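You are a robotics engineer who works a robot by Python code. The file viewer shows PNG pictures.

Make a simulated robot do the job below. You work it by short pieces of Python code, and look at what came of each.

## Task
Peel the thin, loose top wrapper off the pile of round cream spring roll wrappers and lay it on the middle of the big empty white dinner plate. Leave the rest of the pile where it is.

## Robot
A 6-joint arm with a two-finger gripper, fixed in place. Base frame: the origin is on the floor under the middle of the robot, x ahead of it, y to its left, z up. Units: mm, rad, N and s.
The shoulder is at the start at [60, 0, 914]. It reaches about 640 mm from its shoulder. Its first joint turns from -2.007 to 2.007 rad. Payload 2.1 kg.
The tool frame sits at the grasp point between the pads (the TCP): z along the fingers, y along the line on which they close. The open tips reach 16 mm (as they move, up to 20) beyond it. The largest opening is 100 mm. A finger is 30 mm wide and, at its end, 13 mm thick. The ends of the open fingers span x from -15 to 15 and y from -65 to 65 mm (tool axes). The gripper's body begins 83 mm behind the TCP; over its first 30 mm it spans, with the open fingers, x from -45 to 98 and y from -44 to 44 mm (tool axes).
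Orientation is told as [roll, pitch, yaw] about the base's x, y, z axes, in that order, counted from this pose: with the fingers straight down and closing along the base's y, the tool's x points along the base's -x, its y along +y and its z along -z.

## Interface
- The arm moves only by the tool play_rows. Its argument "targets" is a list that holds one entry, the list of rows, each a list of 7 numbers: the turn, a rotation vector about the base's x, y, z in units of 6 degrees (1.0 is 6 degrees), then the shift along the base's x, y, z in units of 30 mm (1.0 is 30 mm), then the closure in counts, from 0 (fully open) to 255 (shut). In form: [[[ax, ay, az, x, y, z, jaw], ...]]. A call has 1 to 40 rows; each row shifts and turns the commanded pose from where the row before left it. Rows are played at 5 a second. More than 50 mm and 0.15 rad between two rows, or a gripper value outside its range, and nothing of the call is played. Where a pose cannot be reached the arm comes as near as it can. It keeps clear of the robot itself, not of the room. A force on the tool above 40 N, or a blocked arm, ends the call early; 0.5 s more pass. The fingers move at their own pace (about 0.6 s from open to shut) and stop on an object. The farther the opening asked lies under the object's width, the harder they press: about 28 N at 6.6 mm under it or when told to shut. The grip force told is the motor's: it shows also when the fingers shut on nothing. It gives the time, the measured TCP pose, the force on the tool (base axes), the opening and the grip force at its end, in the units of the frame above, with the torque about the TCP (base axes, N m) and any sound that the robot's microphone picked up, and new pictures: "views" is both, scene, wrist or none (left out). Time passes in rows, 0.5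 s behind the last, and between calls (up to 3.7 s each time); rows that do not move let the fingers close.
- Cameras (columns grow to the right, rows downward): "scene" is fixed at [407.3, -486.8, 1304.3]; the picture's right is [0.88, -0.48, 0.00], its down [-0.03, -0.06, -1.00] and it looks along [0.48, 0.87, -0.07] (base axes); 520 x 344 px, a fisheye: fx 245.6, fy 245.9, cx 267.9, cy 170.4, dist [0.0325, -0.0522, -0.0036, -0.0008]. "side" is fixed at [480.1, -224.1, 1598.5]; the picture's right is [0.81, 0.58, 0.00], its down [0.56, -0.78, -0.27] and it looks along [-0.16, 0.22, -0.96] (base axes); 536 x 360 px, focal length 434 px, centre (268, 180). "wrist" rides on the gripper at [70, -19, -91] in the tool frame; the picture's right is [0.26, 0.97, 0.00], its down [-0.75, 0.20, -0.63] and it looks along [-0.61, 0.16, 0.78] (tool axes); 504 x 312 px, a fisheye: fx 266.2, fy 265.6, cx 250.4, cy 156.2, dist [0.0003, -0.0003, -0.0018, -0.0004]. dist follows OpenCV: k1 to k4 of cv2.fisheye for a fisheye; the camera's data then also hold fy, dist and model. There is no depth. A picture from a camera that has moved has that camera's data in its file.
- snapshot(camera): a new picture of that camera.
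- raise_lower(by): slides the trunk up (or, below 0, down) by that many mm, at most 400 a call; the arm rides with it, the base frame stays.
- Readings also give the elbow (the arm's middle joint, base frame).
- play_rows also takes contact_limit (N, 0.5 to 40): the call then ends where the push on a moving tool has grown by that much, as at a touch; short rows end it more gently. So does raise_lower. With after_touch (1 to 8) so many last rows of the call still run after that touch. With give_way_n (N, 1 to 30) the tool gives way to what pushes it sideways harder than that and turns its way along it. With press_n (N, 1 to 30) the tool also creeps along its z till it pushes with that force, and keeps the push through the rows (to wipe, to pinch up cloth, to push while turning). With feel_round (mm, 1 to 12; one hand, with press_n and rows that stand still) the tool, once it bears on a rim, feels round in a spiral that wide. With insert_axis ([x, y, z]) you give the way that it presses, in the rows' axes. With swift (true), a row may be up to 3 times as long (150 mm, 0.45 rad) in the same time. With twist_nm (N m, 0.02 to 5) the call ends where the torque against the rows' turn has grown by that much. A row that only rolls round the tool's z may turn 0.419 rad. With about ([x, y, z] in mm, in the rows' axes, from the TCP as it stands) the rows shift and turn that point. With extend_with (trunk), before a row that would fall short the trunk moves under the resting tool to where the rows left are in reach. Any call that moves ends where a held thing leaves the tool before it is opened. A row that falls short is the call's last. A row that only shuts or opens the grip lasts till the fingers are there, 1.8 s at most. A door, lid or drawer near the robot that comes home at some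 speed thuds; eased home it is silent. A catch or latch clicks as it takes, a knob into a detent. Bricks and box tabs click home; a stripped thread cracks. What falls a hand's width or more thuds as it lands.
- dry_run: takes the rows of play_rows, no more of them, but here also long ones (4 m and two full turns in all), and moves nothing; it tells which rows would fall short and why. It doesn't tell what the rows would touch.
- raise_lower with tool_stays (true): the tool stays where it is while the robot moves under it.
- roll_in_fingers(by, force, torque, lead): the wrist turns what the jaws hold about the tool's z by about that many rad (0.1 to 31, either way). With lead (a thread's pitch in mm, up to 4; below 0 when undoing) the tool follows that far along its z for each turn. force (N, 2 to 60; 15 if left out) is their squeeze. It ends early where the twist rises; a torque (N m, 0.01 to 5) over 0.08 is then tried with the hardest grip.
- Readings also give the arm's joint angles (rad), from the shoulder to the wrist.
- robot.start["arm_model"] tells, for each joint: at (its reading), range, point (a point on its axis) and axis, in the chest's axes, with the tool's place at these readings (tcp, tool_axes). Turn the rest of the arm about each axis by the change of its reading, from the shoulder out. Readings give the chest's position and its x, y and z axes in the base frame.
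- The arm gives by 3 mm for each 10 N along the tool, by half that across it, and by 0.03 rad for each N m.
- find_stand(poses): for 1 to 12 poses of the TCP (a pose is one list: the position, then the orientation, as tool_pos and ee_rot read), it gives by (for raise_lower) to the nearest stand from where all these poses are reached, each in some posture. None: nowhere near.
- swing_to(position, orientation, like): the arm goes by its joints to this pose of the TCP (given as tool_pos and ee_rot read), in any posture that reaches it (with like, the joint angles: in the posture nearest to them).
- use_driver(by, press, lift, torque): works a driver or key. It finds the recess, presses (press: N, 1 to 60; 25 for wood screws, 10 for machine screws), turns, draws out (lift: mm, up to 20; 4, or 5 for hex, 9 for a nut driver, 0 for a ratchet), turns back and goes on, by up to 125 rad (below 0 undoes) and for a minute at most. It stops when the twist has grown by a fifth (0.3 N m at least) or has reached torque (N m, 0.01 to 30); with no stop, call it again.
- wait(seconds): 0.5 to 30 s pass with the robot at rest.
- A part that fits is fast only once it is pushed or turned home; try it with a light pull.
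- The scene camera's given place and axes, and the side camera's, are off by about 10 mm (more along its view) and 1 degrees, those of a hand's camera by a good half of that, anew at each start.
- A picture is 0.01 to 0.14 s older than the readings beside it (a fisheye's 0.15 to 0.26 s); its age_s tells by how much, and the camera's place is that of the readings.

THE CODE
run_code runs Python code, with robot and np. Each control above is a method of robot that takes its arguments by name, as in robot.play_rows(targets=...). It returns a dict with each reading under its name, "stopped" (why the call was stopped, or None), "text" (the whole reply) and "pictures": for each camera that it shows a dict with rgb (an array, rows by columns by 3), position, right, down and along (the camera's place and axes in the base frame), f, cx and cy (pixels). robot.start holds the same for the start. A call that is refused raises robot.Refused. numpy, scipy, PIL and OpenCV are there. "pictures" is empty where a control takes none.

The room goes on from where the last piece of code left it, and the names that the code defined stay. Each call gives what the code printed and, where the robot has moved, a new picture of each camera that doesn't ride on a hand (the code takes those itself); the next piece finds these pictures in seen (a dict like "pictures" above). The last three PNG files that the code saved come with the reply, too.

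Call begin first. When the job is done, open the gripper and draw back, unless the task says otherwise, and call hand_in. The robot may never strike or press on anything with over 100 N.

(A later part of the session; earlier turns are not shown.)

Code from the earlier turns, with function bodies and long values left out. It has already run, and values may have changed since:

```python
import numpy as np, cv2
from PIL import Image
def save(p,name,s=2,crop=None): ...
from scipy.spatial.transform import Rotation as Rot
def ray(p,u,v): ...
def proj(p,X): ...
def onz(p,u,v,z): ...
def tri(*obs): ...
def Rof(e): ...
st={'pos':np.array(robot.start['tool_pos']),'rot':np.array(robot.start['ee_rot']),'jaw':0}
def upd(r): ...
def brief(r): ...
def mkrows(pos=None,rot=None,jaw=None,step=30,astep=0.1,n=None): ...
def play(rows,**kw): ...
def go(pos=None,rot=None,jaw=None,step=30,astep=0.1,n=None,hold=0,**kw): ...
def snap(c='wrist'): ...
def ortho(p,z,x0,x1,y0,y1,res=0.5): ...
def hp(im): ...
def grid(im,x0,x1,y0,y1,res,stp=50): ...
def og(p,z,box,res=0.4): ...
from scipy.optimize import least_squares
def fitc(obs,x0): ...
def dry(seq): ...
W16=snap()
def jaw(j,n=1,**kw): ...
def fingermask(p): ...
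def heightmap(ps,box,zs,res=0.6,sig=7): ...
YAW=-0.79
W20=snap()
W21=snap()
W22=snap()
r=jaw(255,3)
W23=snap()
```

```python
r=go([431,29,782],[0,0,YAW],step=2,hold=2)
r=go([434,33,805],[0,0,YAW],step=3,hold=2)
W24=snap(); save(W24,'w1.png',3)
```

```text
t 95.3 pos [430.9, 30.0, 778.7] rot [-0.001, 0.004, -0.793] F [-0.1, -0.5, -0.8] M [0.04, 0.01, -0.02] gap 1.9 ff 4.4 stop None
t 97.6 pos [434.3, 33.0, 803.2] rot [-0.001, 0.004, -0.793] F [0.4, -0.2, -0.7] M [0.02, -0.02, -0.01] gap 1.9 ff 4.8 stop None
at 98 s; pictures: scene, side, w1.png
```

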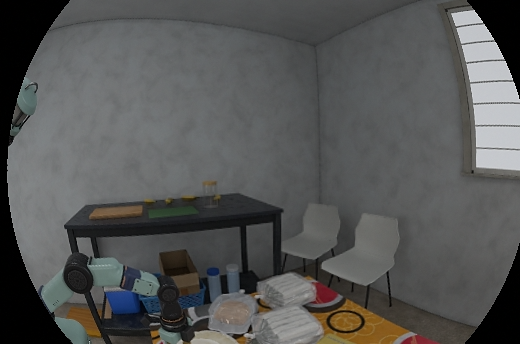

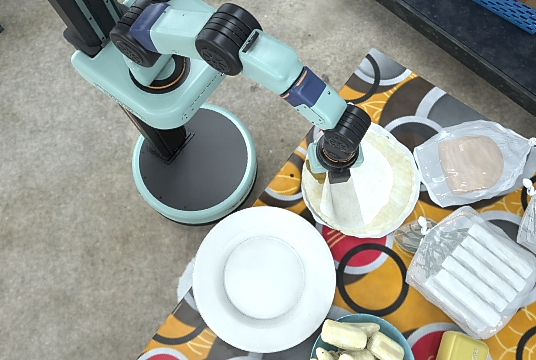

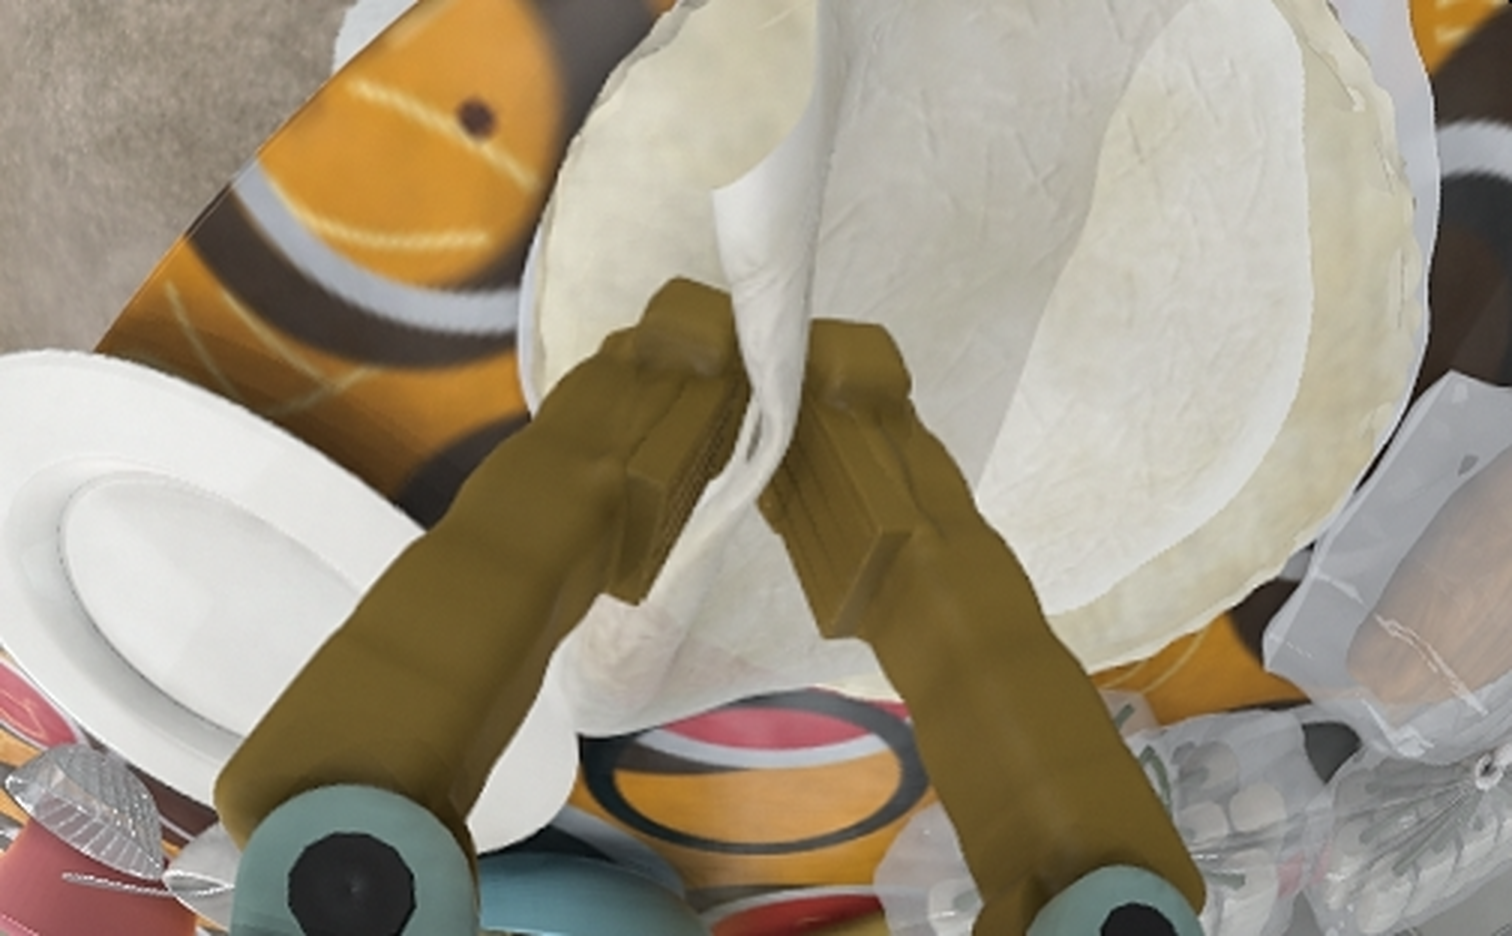

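```python
r=go([448,48,840],[0,0,YAW],step=4,hold=1)
W25=snap(); save(W25,'w1.png',2)
r=robot.raise_lower(by=50); upd(r); brief(r)
W26=snap(); save(W26,'w2.png',2)
r=robot.raise_lower(by=55); upd(r); brief(r)
W27=snap(); save(W27,'w3.png',2)
```

```text
t 104.2 pos [447.9, 47.6, 838.5] rot [-0.002, -0.006, -0.785] F [0.3, -0.3, 0.2] M [0.01, 0.0, 0.05] gap 1.9 ff 4.9 stop None
t 105.9 pos [446.7, 47.4, 888.7] rot [-0.002, -0.006, -0.785] F [-0.4, -0.5, -0.3] M [0.06, -0.01, 0.0] gap 1.9 ff 4.6 stop None
t 107.7 pos [446.8, 47.9, 942.5] rot [-0.002, -0.004, -0.785] F [-1.0, -0.4, 0.0] M [0.02, 0.0, 0.02] gap 1.9 ff 4.7 stop None
at 108 s; pictures: scene, side, w1.png, w2.png, w3.png
```

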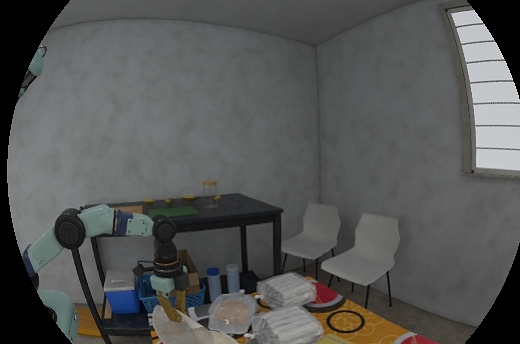

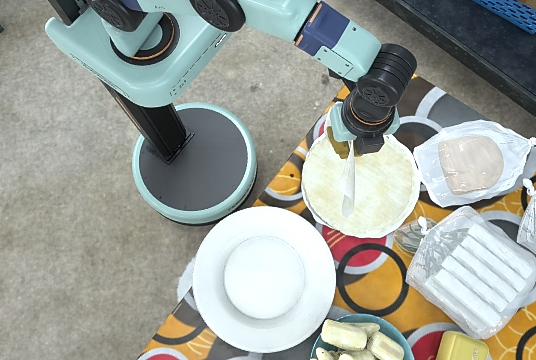

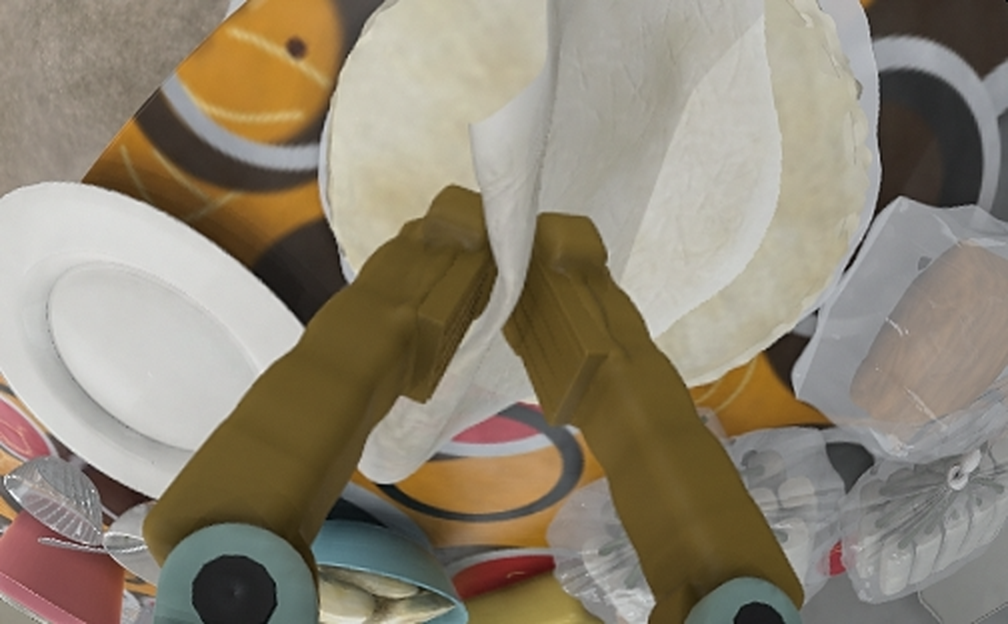

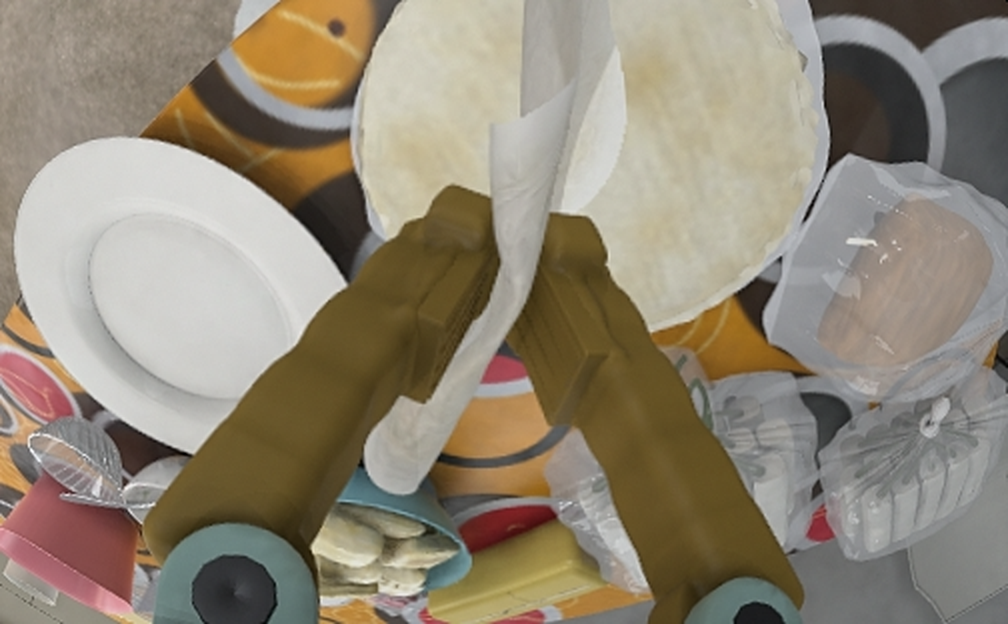

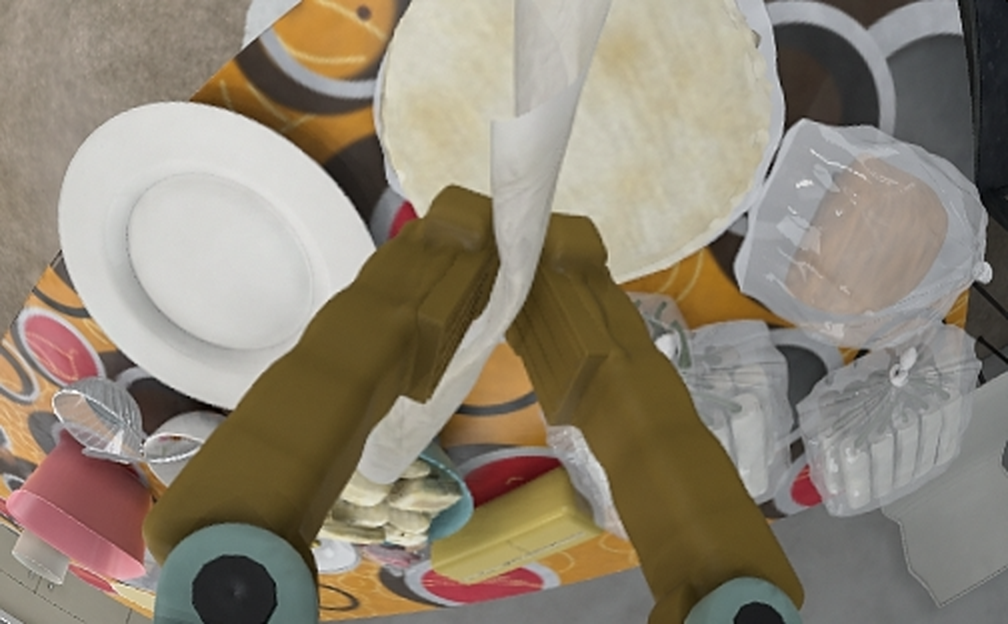

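```python
Sc=snap('scene'); Sd=snap('side')
save(Sc,'c1.png',7,crop=(110,230,250,344)); save(Sd,'c2.png',5,crop=(270,70,450,250))
print(proj(Sc,[st['pos'],st['pos']-[0,0,16],st['pos']-[0,0,160]]))
def pose(yaw,tilt):
    # tilt: fingers lean toward the tool's +y side (the sheet's body)
    Rm=Rot.from_euler('z',yaw)*Rot.from_euler('x',tilt)
    return Rm.as_euler('xyz')
for yaw in (-1.57,-1.9):
  e=np.array([-np.sin(yaw),np.cos(yaw)])
  C=np.array([452,-194.5])
  for tilt in (0.3,0.45):
    print(yaw,tilt,(Rof(pose(yaw,tilt))[:,2]).round(2))
    dry([([450,-60,945],pose(yaw/2-0.4,tilt/2)),([*(C+e*60),935],pose(yaw,tilt)),([*(C+e*50),885],pose(yaw,tilt)),([*(C-e*10),830],pose(yaw,tilt)),([*(C-e*42),780],pose(yaw,0.1)),([*(C-e*42),762],pose(yaw,0))])
```

```text
[[176.35170888 304.59232762]
 [177.33881506 309.62972657]
 [186.38359566 348.25438823]]
-1.57 0.3 [ 0.3   0.   -0.96]
would fall short: row 2, 3 (row 2: the arm is stretched; short by 30.0 mm and 0.087 rad; another posture of the arm reaches the last pose; with extend_with the robot looks for a place from which the rows are in reach)
-1.57 0.45 [ 0.43  0.   -0.9 ]
every row is in reach
-1.9 0.3 [ 0.28 -0.1  -0.96]
would fall short: row 2, 3 (row 2: the arm is stretched; short by 31.0 mm and 0.105 rad; another posture of the arm reaches the last pose; with extend_with the robot looks for a place from which the rows are in reach)
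-1.9 0.45 [ 0.41 -0.14 -0.9 ]
every row is in reach
at 113 s; pictures: scene, side, c1.png, c2.png
```

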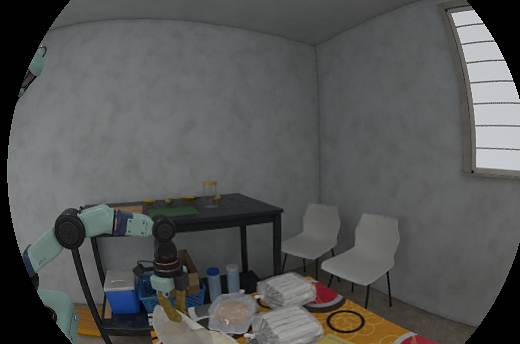

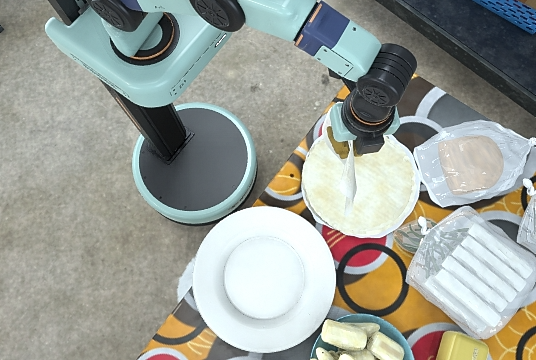

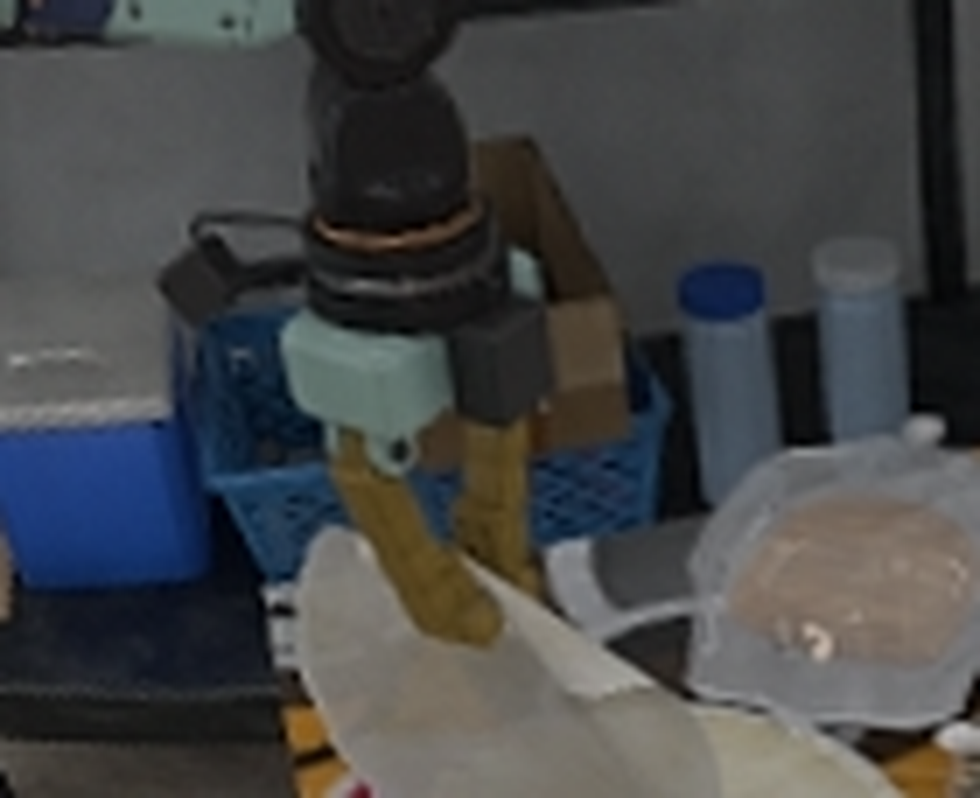

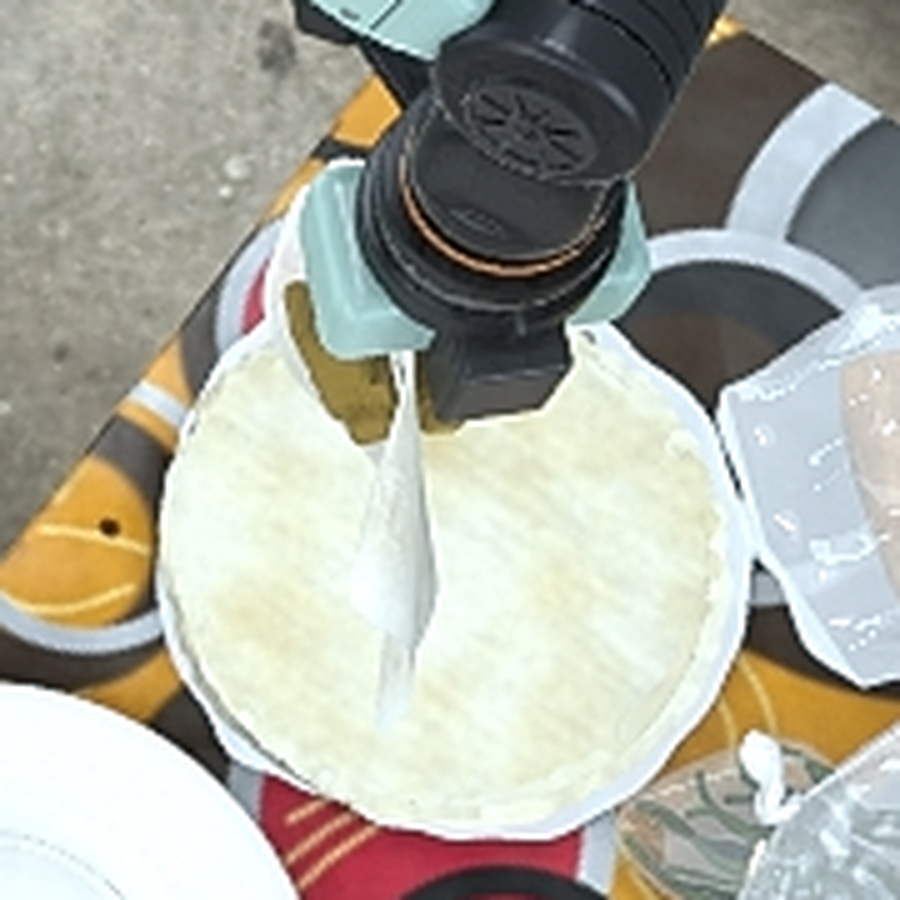

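```python
box=(340,630,-70,230)
Image.fromarray(np.hstack([og(W23,751,box),og(W16,751,box)])).save('o1.png')
pts=[(1385,10),(1415,70),(1432,150),(1425,250),(1415,380),(1395,470),(1340,555),(1260,630),(1150,698),(900,762),(780,755)]
P=np.array([onz(W23,u/3,v/3,751)[:2] for u,v in pts]); print(P.round())
s=least_squares(lambda q:np.linalg.norm(P-q[:2],axis=1)-q[2],[470,60,105]); print(s.x,s.fun.round(1))
s=least_squares(lambda q:np.linalg.norm(P-q[:2],axis=1)-105,[470,60]); print(s.x,s.fun.round(1))
d=s.x-np.array([430.6,28.6]); e=np.array([np.sin(0.788),np.cos(0.788)]); print('along',d@e,'left',d@np.array([-e[1],e[0]]))
```

```text
[[414. 154.]
 [426. 159.]
 [442. 160.]
 [462. 156.]
 [494. 153.]
 [519. 148.]
 [541. 132.]
 [557. 108.]
 [567.  74.]
 [554.   5.]
 [533. -21.]]
[462.74134726  56.87340908 105.54809107] [ 3.1  2.5 -0.1 -6.  -4.4  1.6  2.7  1.6  0.4 -0.4 -1.1]
[463.26779589  57.33242031] [ 3.5  2.8  0.1 -5.9 -4.4  1.5  2.6  1.4  0.4 -0.1 -0.5]
along 43.42360248798843 left -2.669758808450816
at 113 s; pictures: o1.png
```

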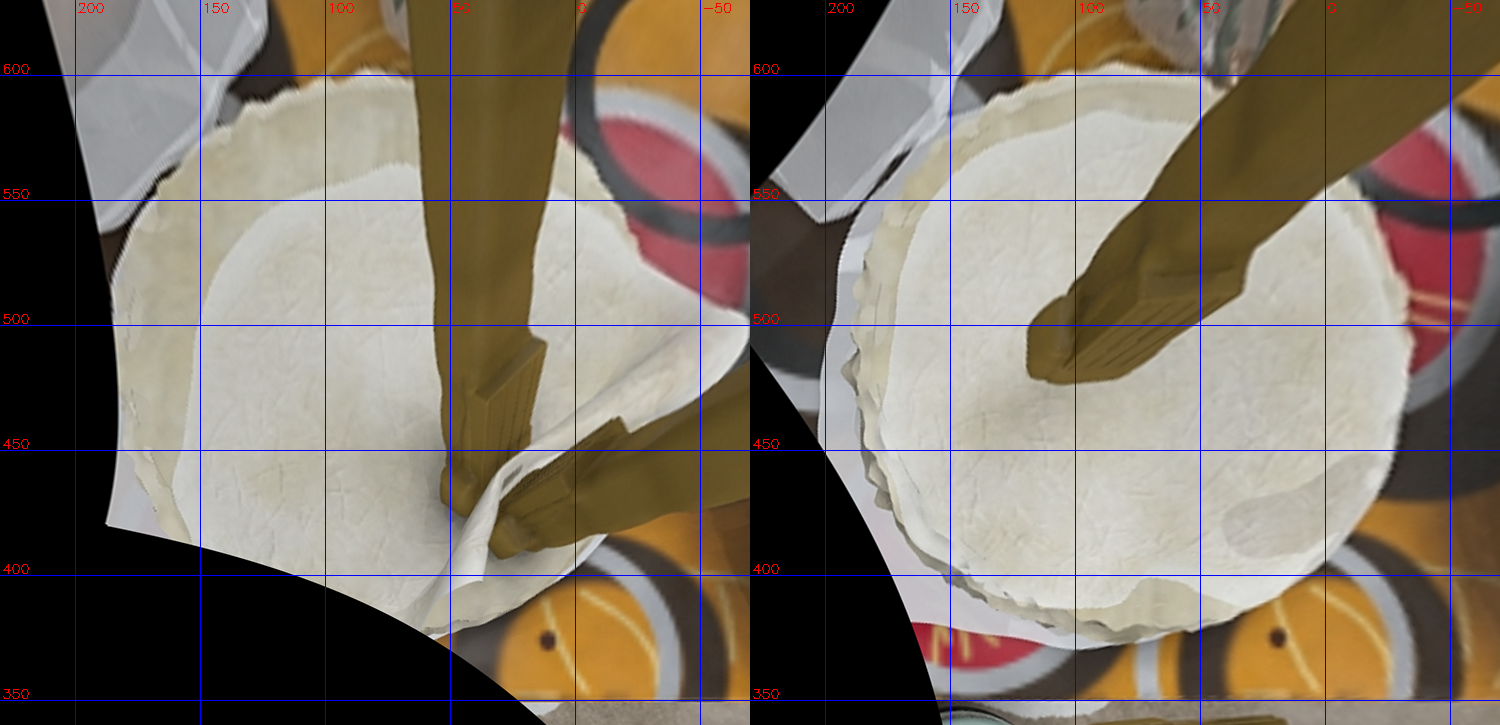

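```python
C=np.array([452,-194.5]); LY=-1.75
e=np.array([-np.sin(LY),np.cos(LY)]); print(e)
seq=[([450,-60,955],pose(-1.25,0.25)),([*(C+e*40),955],pose(LY,0.5)),([*(C+e*80),940],pose(LY,0.6)),([*(C+e*65),900],pose(LY,0.55)),([*(C+e*30),855],pose(LY,0.4)),([*(C-e*10),820],pose(LY,0.2)),([*(C-e*35),795],pose(LY,0))]
dry(seq)
```

```text
[ 0.98398595 -0.17824606]
every row is in reach
at 117 s; pictures: scene, side
```

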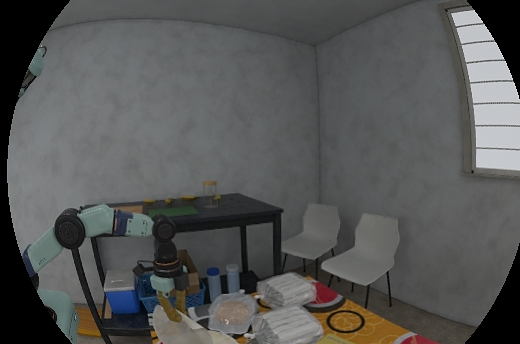

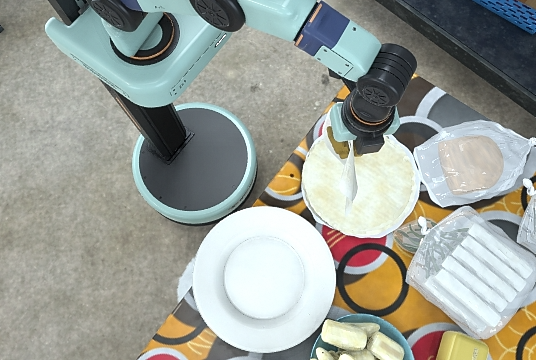

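```python
r=go(*seq[0],step=10,astep=0.04)
r=go(*seq[1],step=10,astep=0.04,hold=4)
W28=snap(); save(W28,'w1.png',2)
Sc=snap('scene'); Sd=snap('side')
save(Sc,'c1.png',6,crop=(110,230,290,344)); save(Sd,'c2.png',5,crop=(180,170,380,360))
```

```text
t 123.6 pos [448.4, -60.5, 956.2] rot [0.25, -0.002, -1.249] F [0.4, -0.2, -0.1] M [0.02, -0.01, 0.02] gap 1.9 ff 4.2 stop None
t 127.6 pos [492.1, -201.5, 954.6] rot [0.505, -0.003, -1.752] F [-0.3, -0.4, -0.6] M [-0.02, 0.02, -0.06] gap 1.9 ff 5.3 stop None
at 128 s; pictures: scene, side, w1.png, c1.png, c2.png
```

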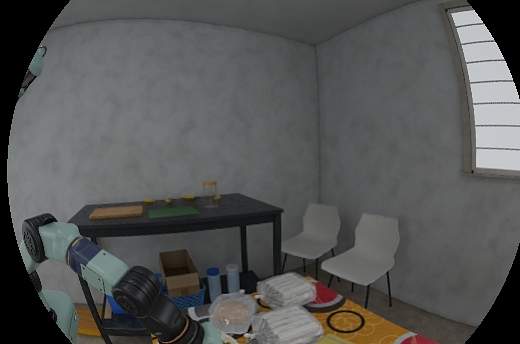

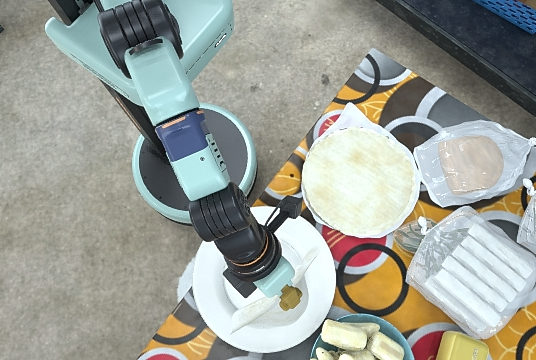

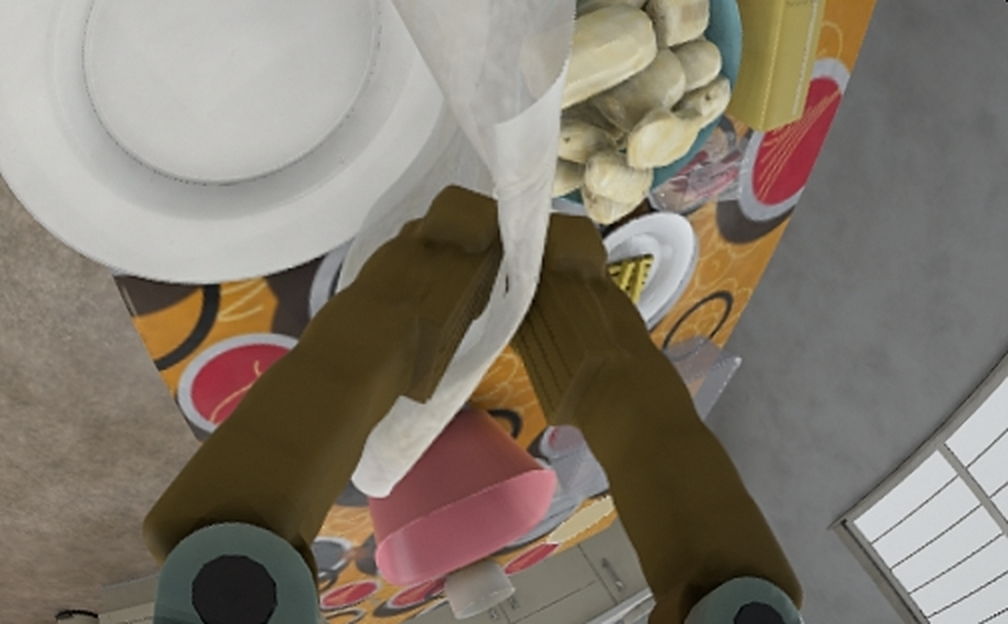

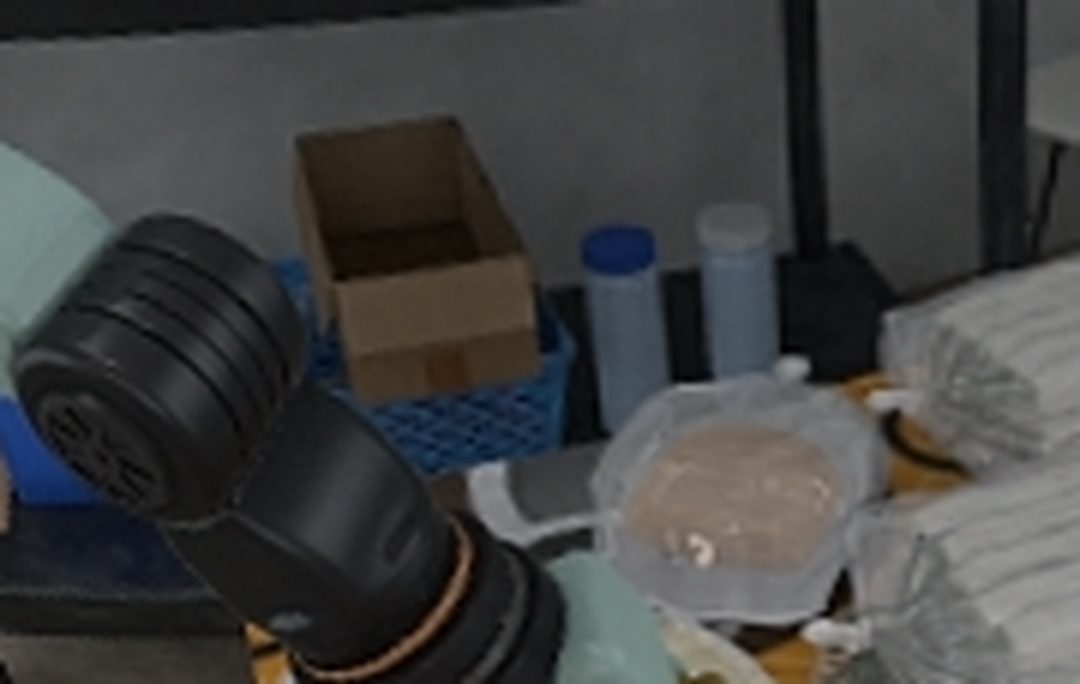

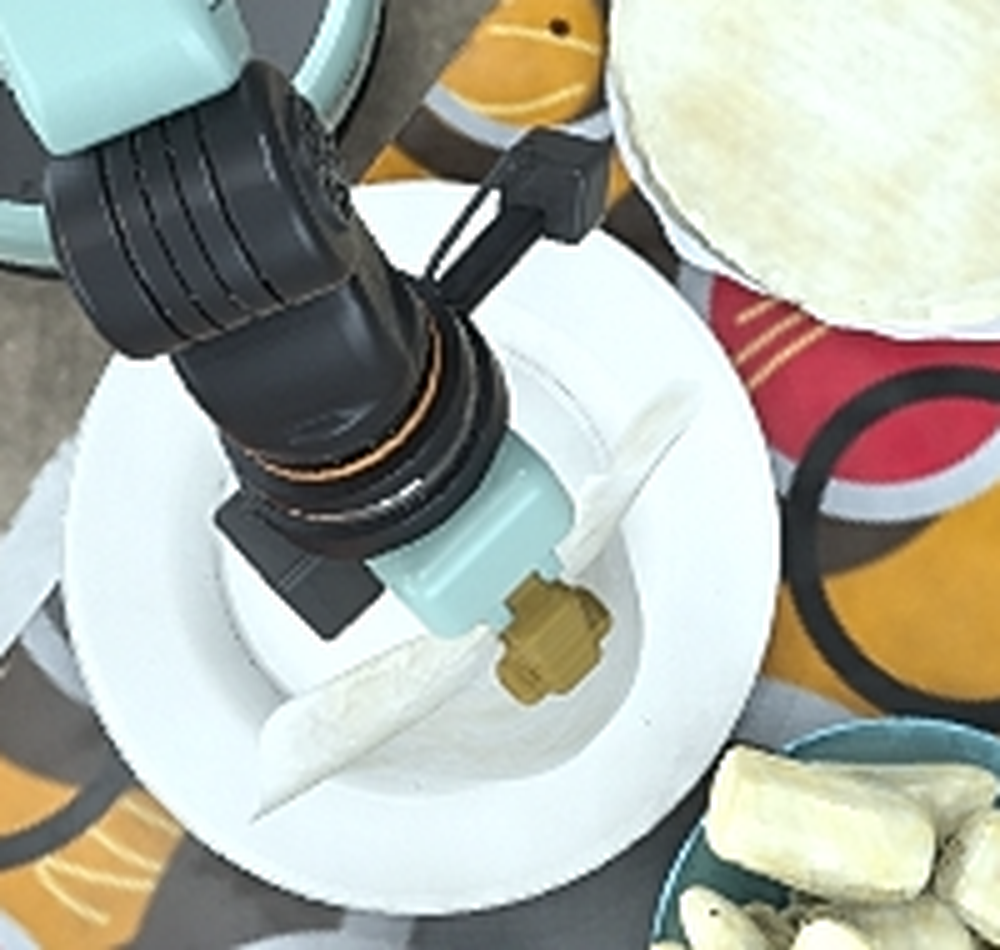

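```python
print(onz(Sd,298,319,800), proj(Sd,[st['pos']]), onz(Sd,180+420/5,170+548/5,763))
r=go([*(C+e*68),935],pose(LY,0.58),step=6,astep=0.03,hold=2)
r=go([*(C+e*66),912],pose(LY,0.58),step=4,astep=0.03,hold=2)
W29=snap(); save(W29,'w1.png',2)
Sd=snap('side'); save(Sd,'c2.png',5,crop=(180,170,380,360))
```

```text
[ 540.56692676 -218.32602987  800.        ] [[283.9495944  292.69300651]] [ 451.53980677 -196.96381242  763.        ]
t 133.7 pos [521.4, -205.9, 934.8] rot [0.578, 0.007, -1.748] F [0.2, 0.8, -0.6] M [0.02, 0.01, 0.01] gap 1.9 ff 4.8 stop None
t 135.4 pos [515.7, -207.1, 912.4] rot [0.574, -0.004, -1.748] F [0.4, 0.2, -0.5] M [-0.03, -0.02, -0.02] gap 1.9 ff 4.2 stop None
at 136 s; pictures: scene, side, w1.png, c2.png
```

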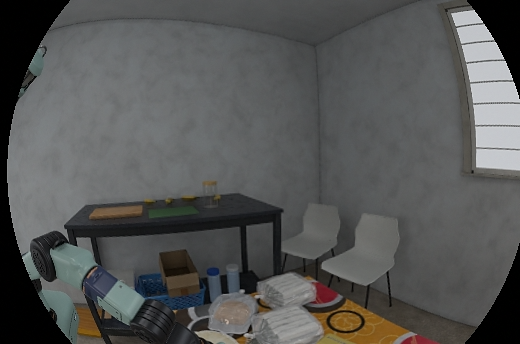

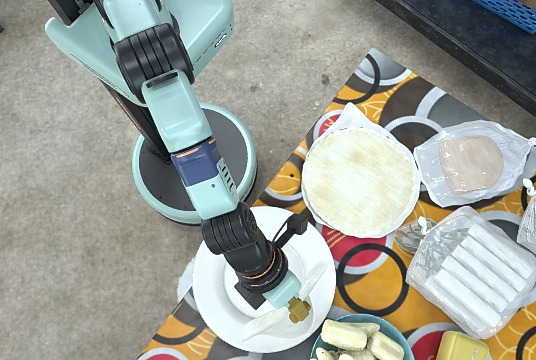

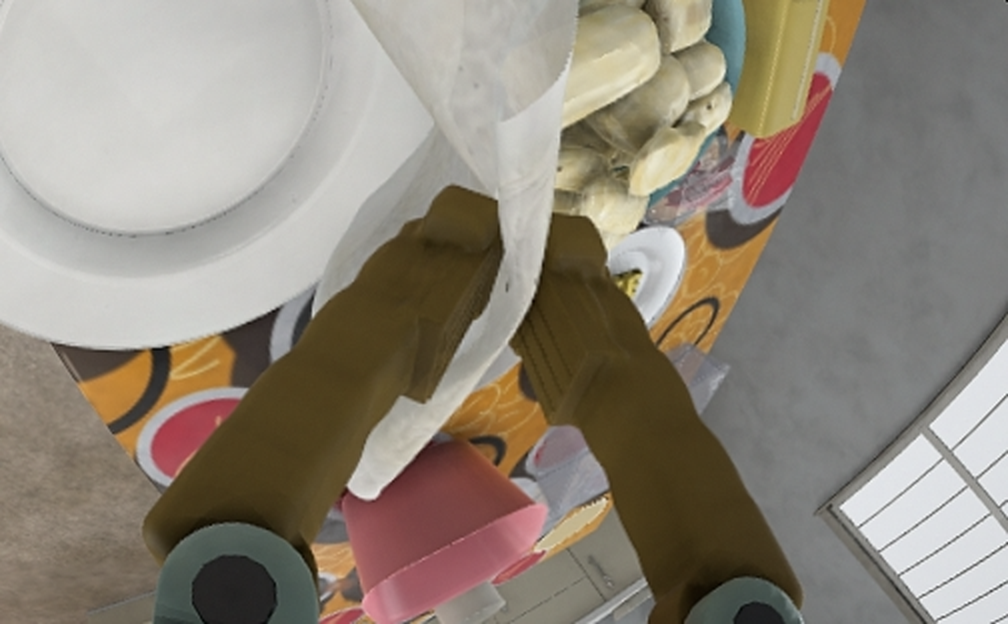

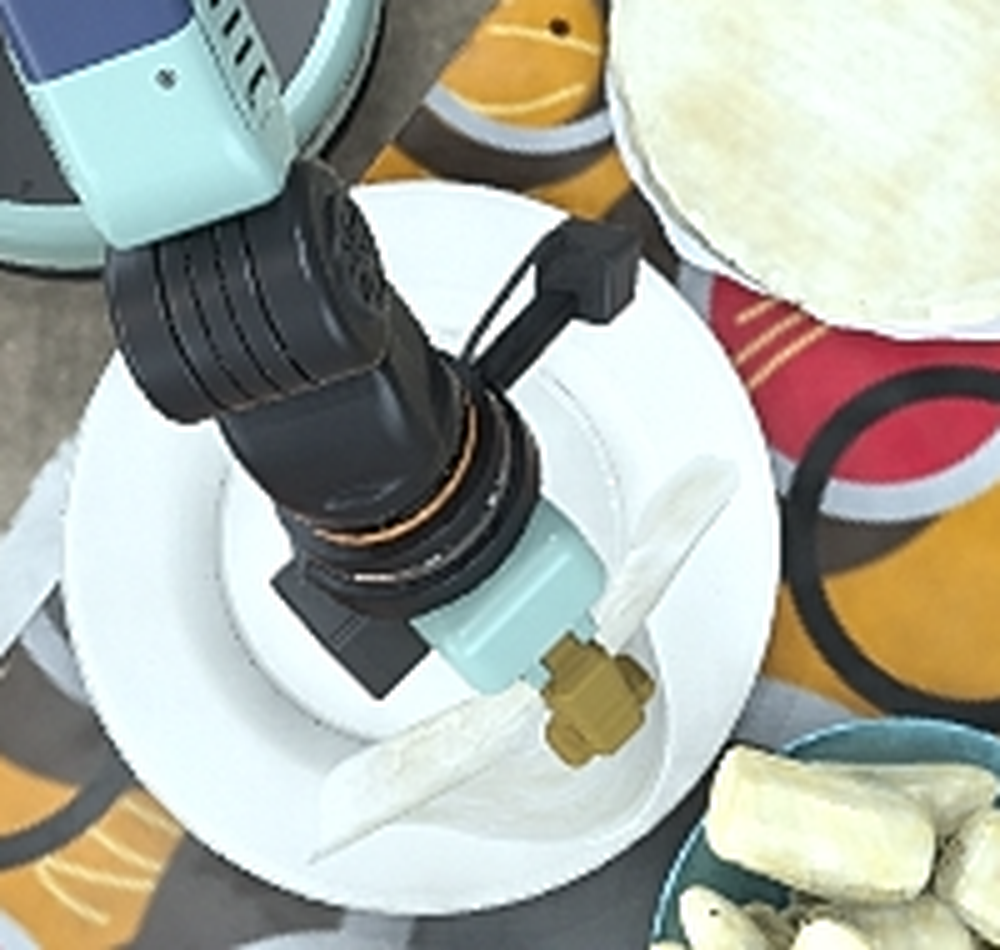

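```python
def lay(s,z,t,**k): return go([*(C+e*s),z],pose(LY,t),step=k.pop('step',4),astep=0.025,**k)
lay(52,893,0.56)
lay(33,870,0.5,hold=2)
W30=snap(); save(W30,'w1.png',2)
Sd=snap('side'); save(Sd,'c2.png',5,crop=(180,170,380,360))
```

```text
t 141.3 pos [502.5, -205.1, 892.4] rot [0.567, 0.002, -1.75] F [-0.2, 0.0, -0.1] M [0.01, 0.01, 0.01] gap 1.9 ff 5.1 stop None
t 143.5 pos [485.2, -200.6, 870.4] rot [0.498, -0.005, -1.748] F [0.1, -0.6, 0.5] M [0.02, -0.01, 0.03] gap 1.9 ff 4.6 stop None
at 144 s; pictures: scene, side, w1.png, c2.png
```

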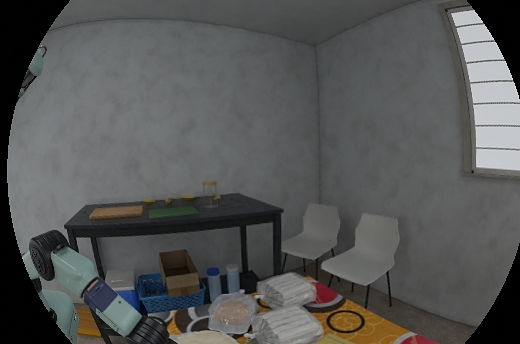

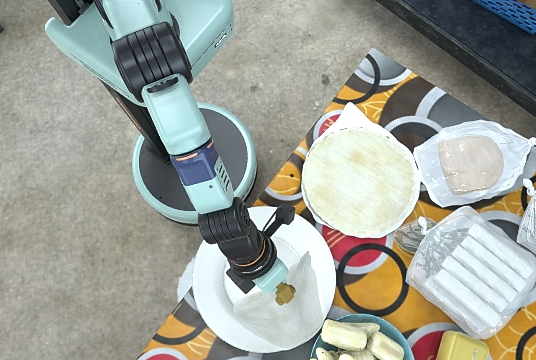

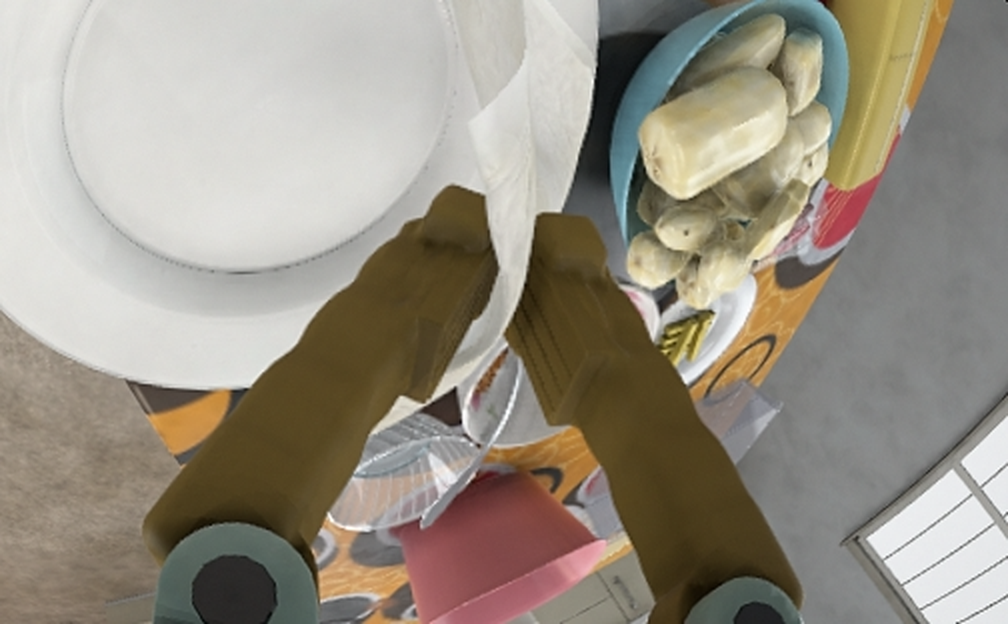

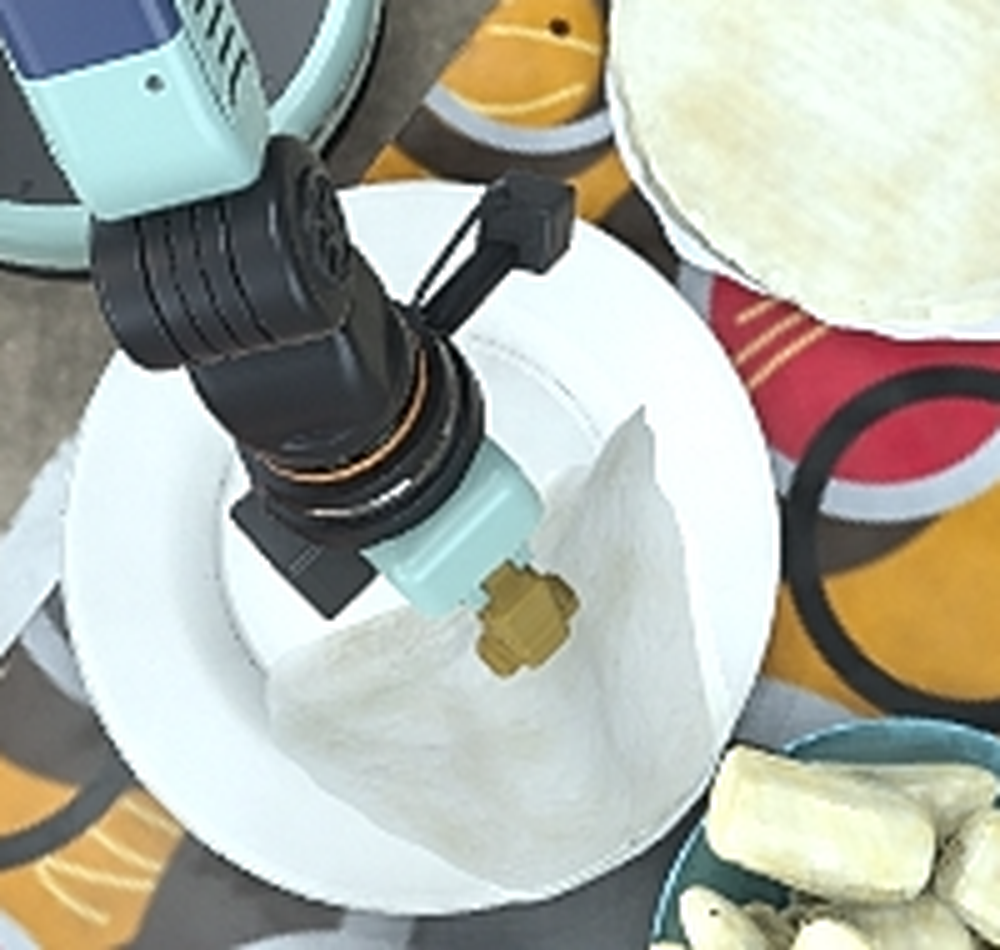

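```python
lay(5,845,0.38)
lay(-20,818,0.2,hold=2)
W31=snap(); save(W31,'w1.png',2)
Sd=snap('side'); save(Sd,'c2.png',5,crop=(180,170,380,360))
```

```text
t 150.3 pos [457.1, -193.6, 844.7] rot [0.382, 0.001, -1.748] F [0.3, 0.2, 0.1] M [-0.01, 0.01, 0.04] gap 1.9 ff 4.9 stop None
t 152.9 pos [432.8, -192.0, 819.1] rot [0.201, 0.001, -1.756] F [-0.9, 0.3, -0.1] M [0.03, -0.01, 0.04] gap 1.9 ff 5.5 stop None
at 154 s; pictures: scene, side, w1.png, c2.png
```

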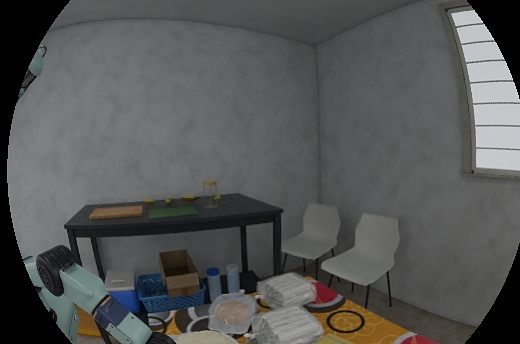

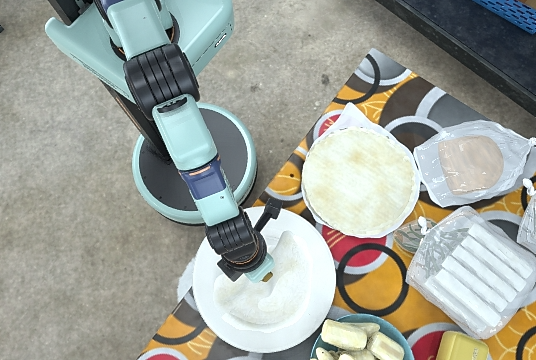

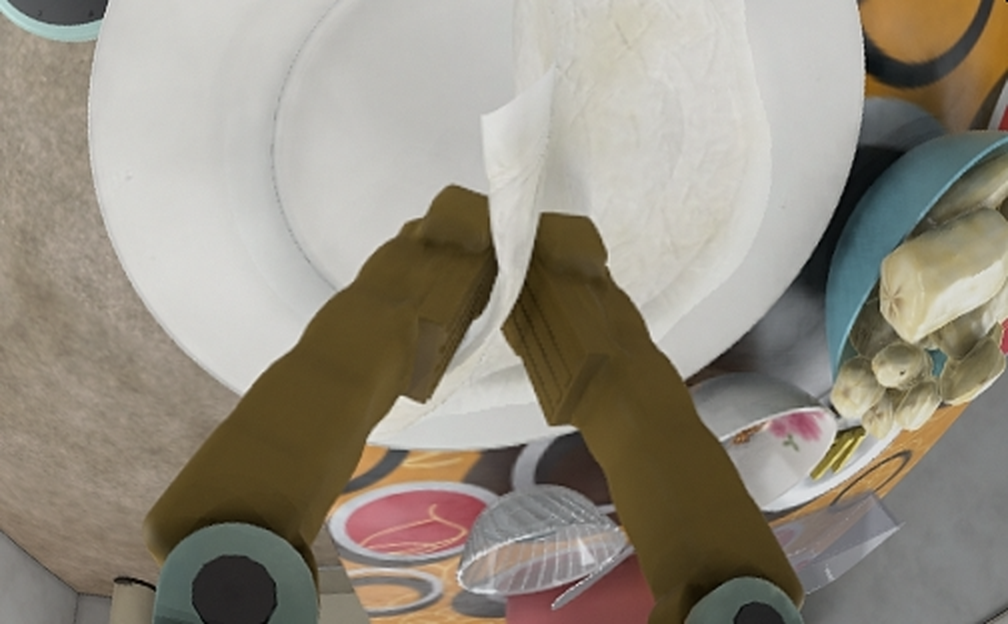

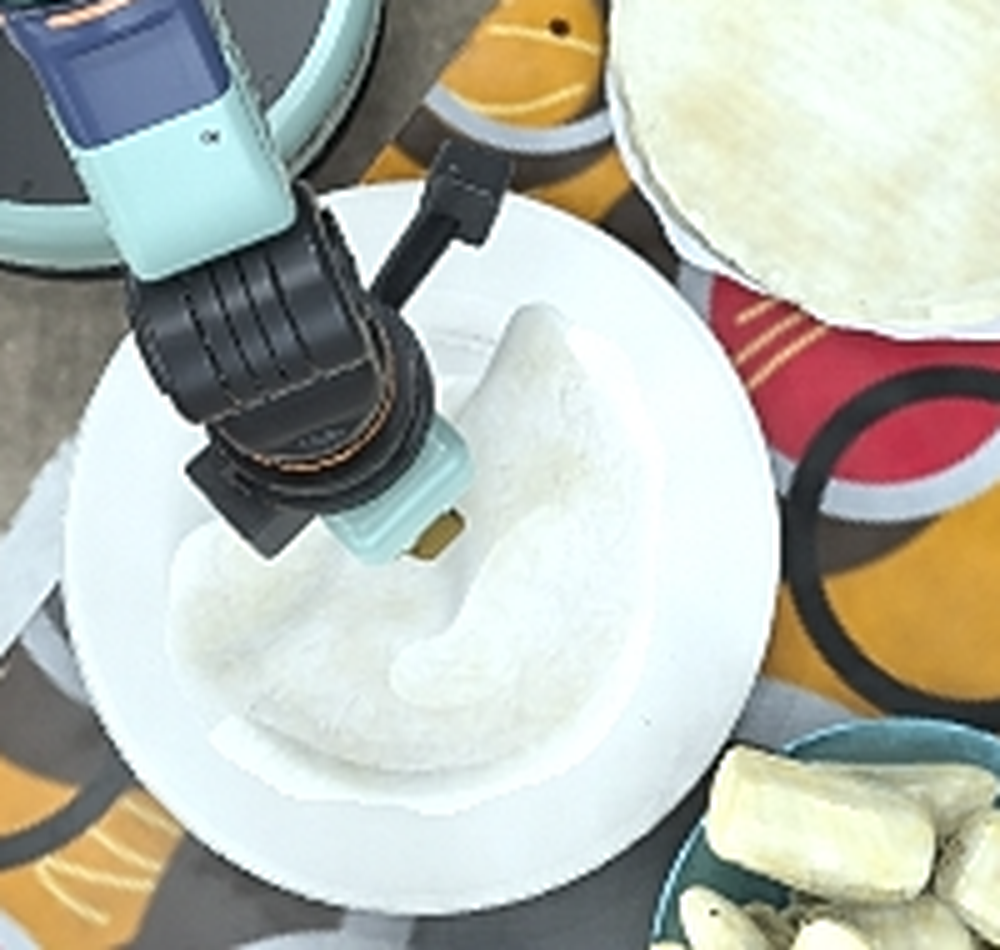

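```python
lay(-25,798,0.0,step=3,hold=2)
W32=snap(); save(W32,'w1.png',2)
Sd=snap('side'); save(Sd,'c2.png',5,crop=(180,170,380,360))
box=(300,600,-345,-45)
Image.fromarray(og(W32,752,box)).save('o1.png')
```

```text
t 159.6 pos [425.4, -189.2, 798.4] rot [0.001, 0.004, -1.747] F [0.5, -0.1, 0.0] M [-0.01, 0.01, 0.01] gap 1.9 ff 4.4 stop None
at 160 s; pictures: scene, side, w1.png, c2.png, o1.png
```

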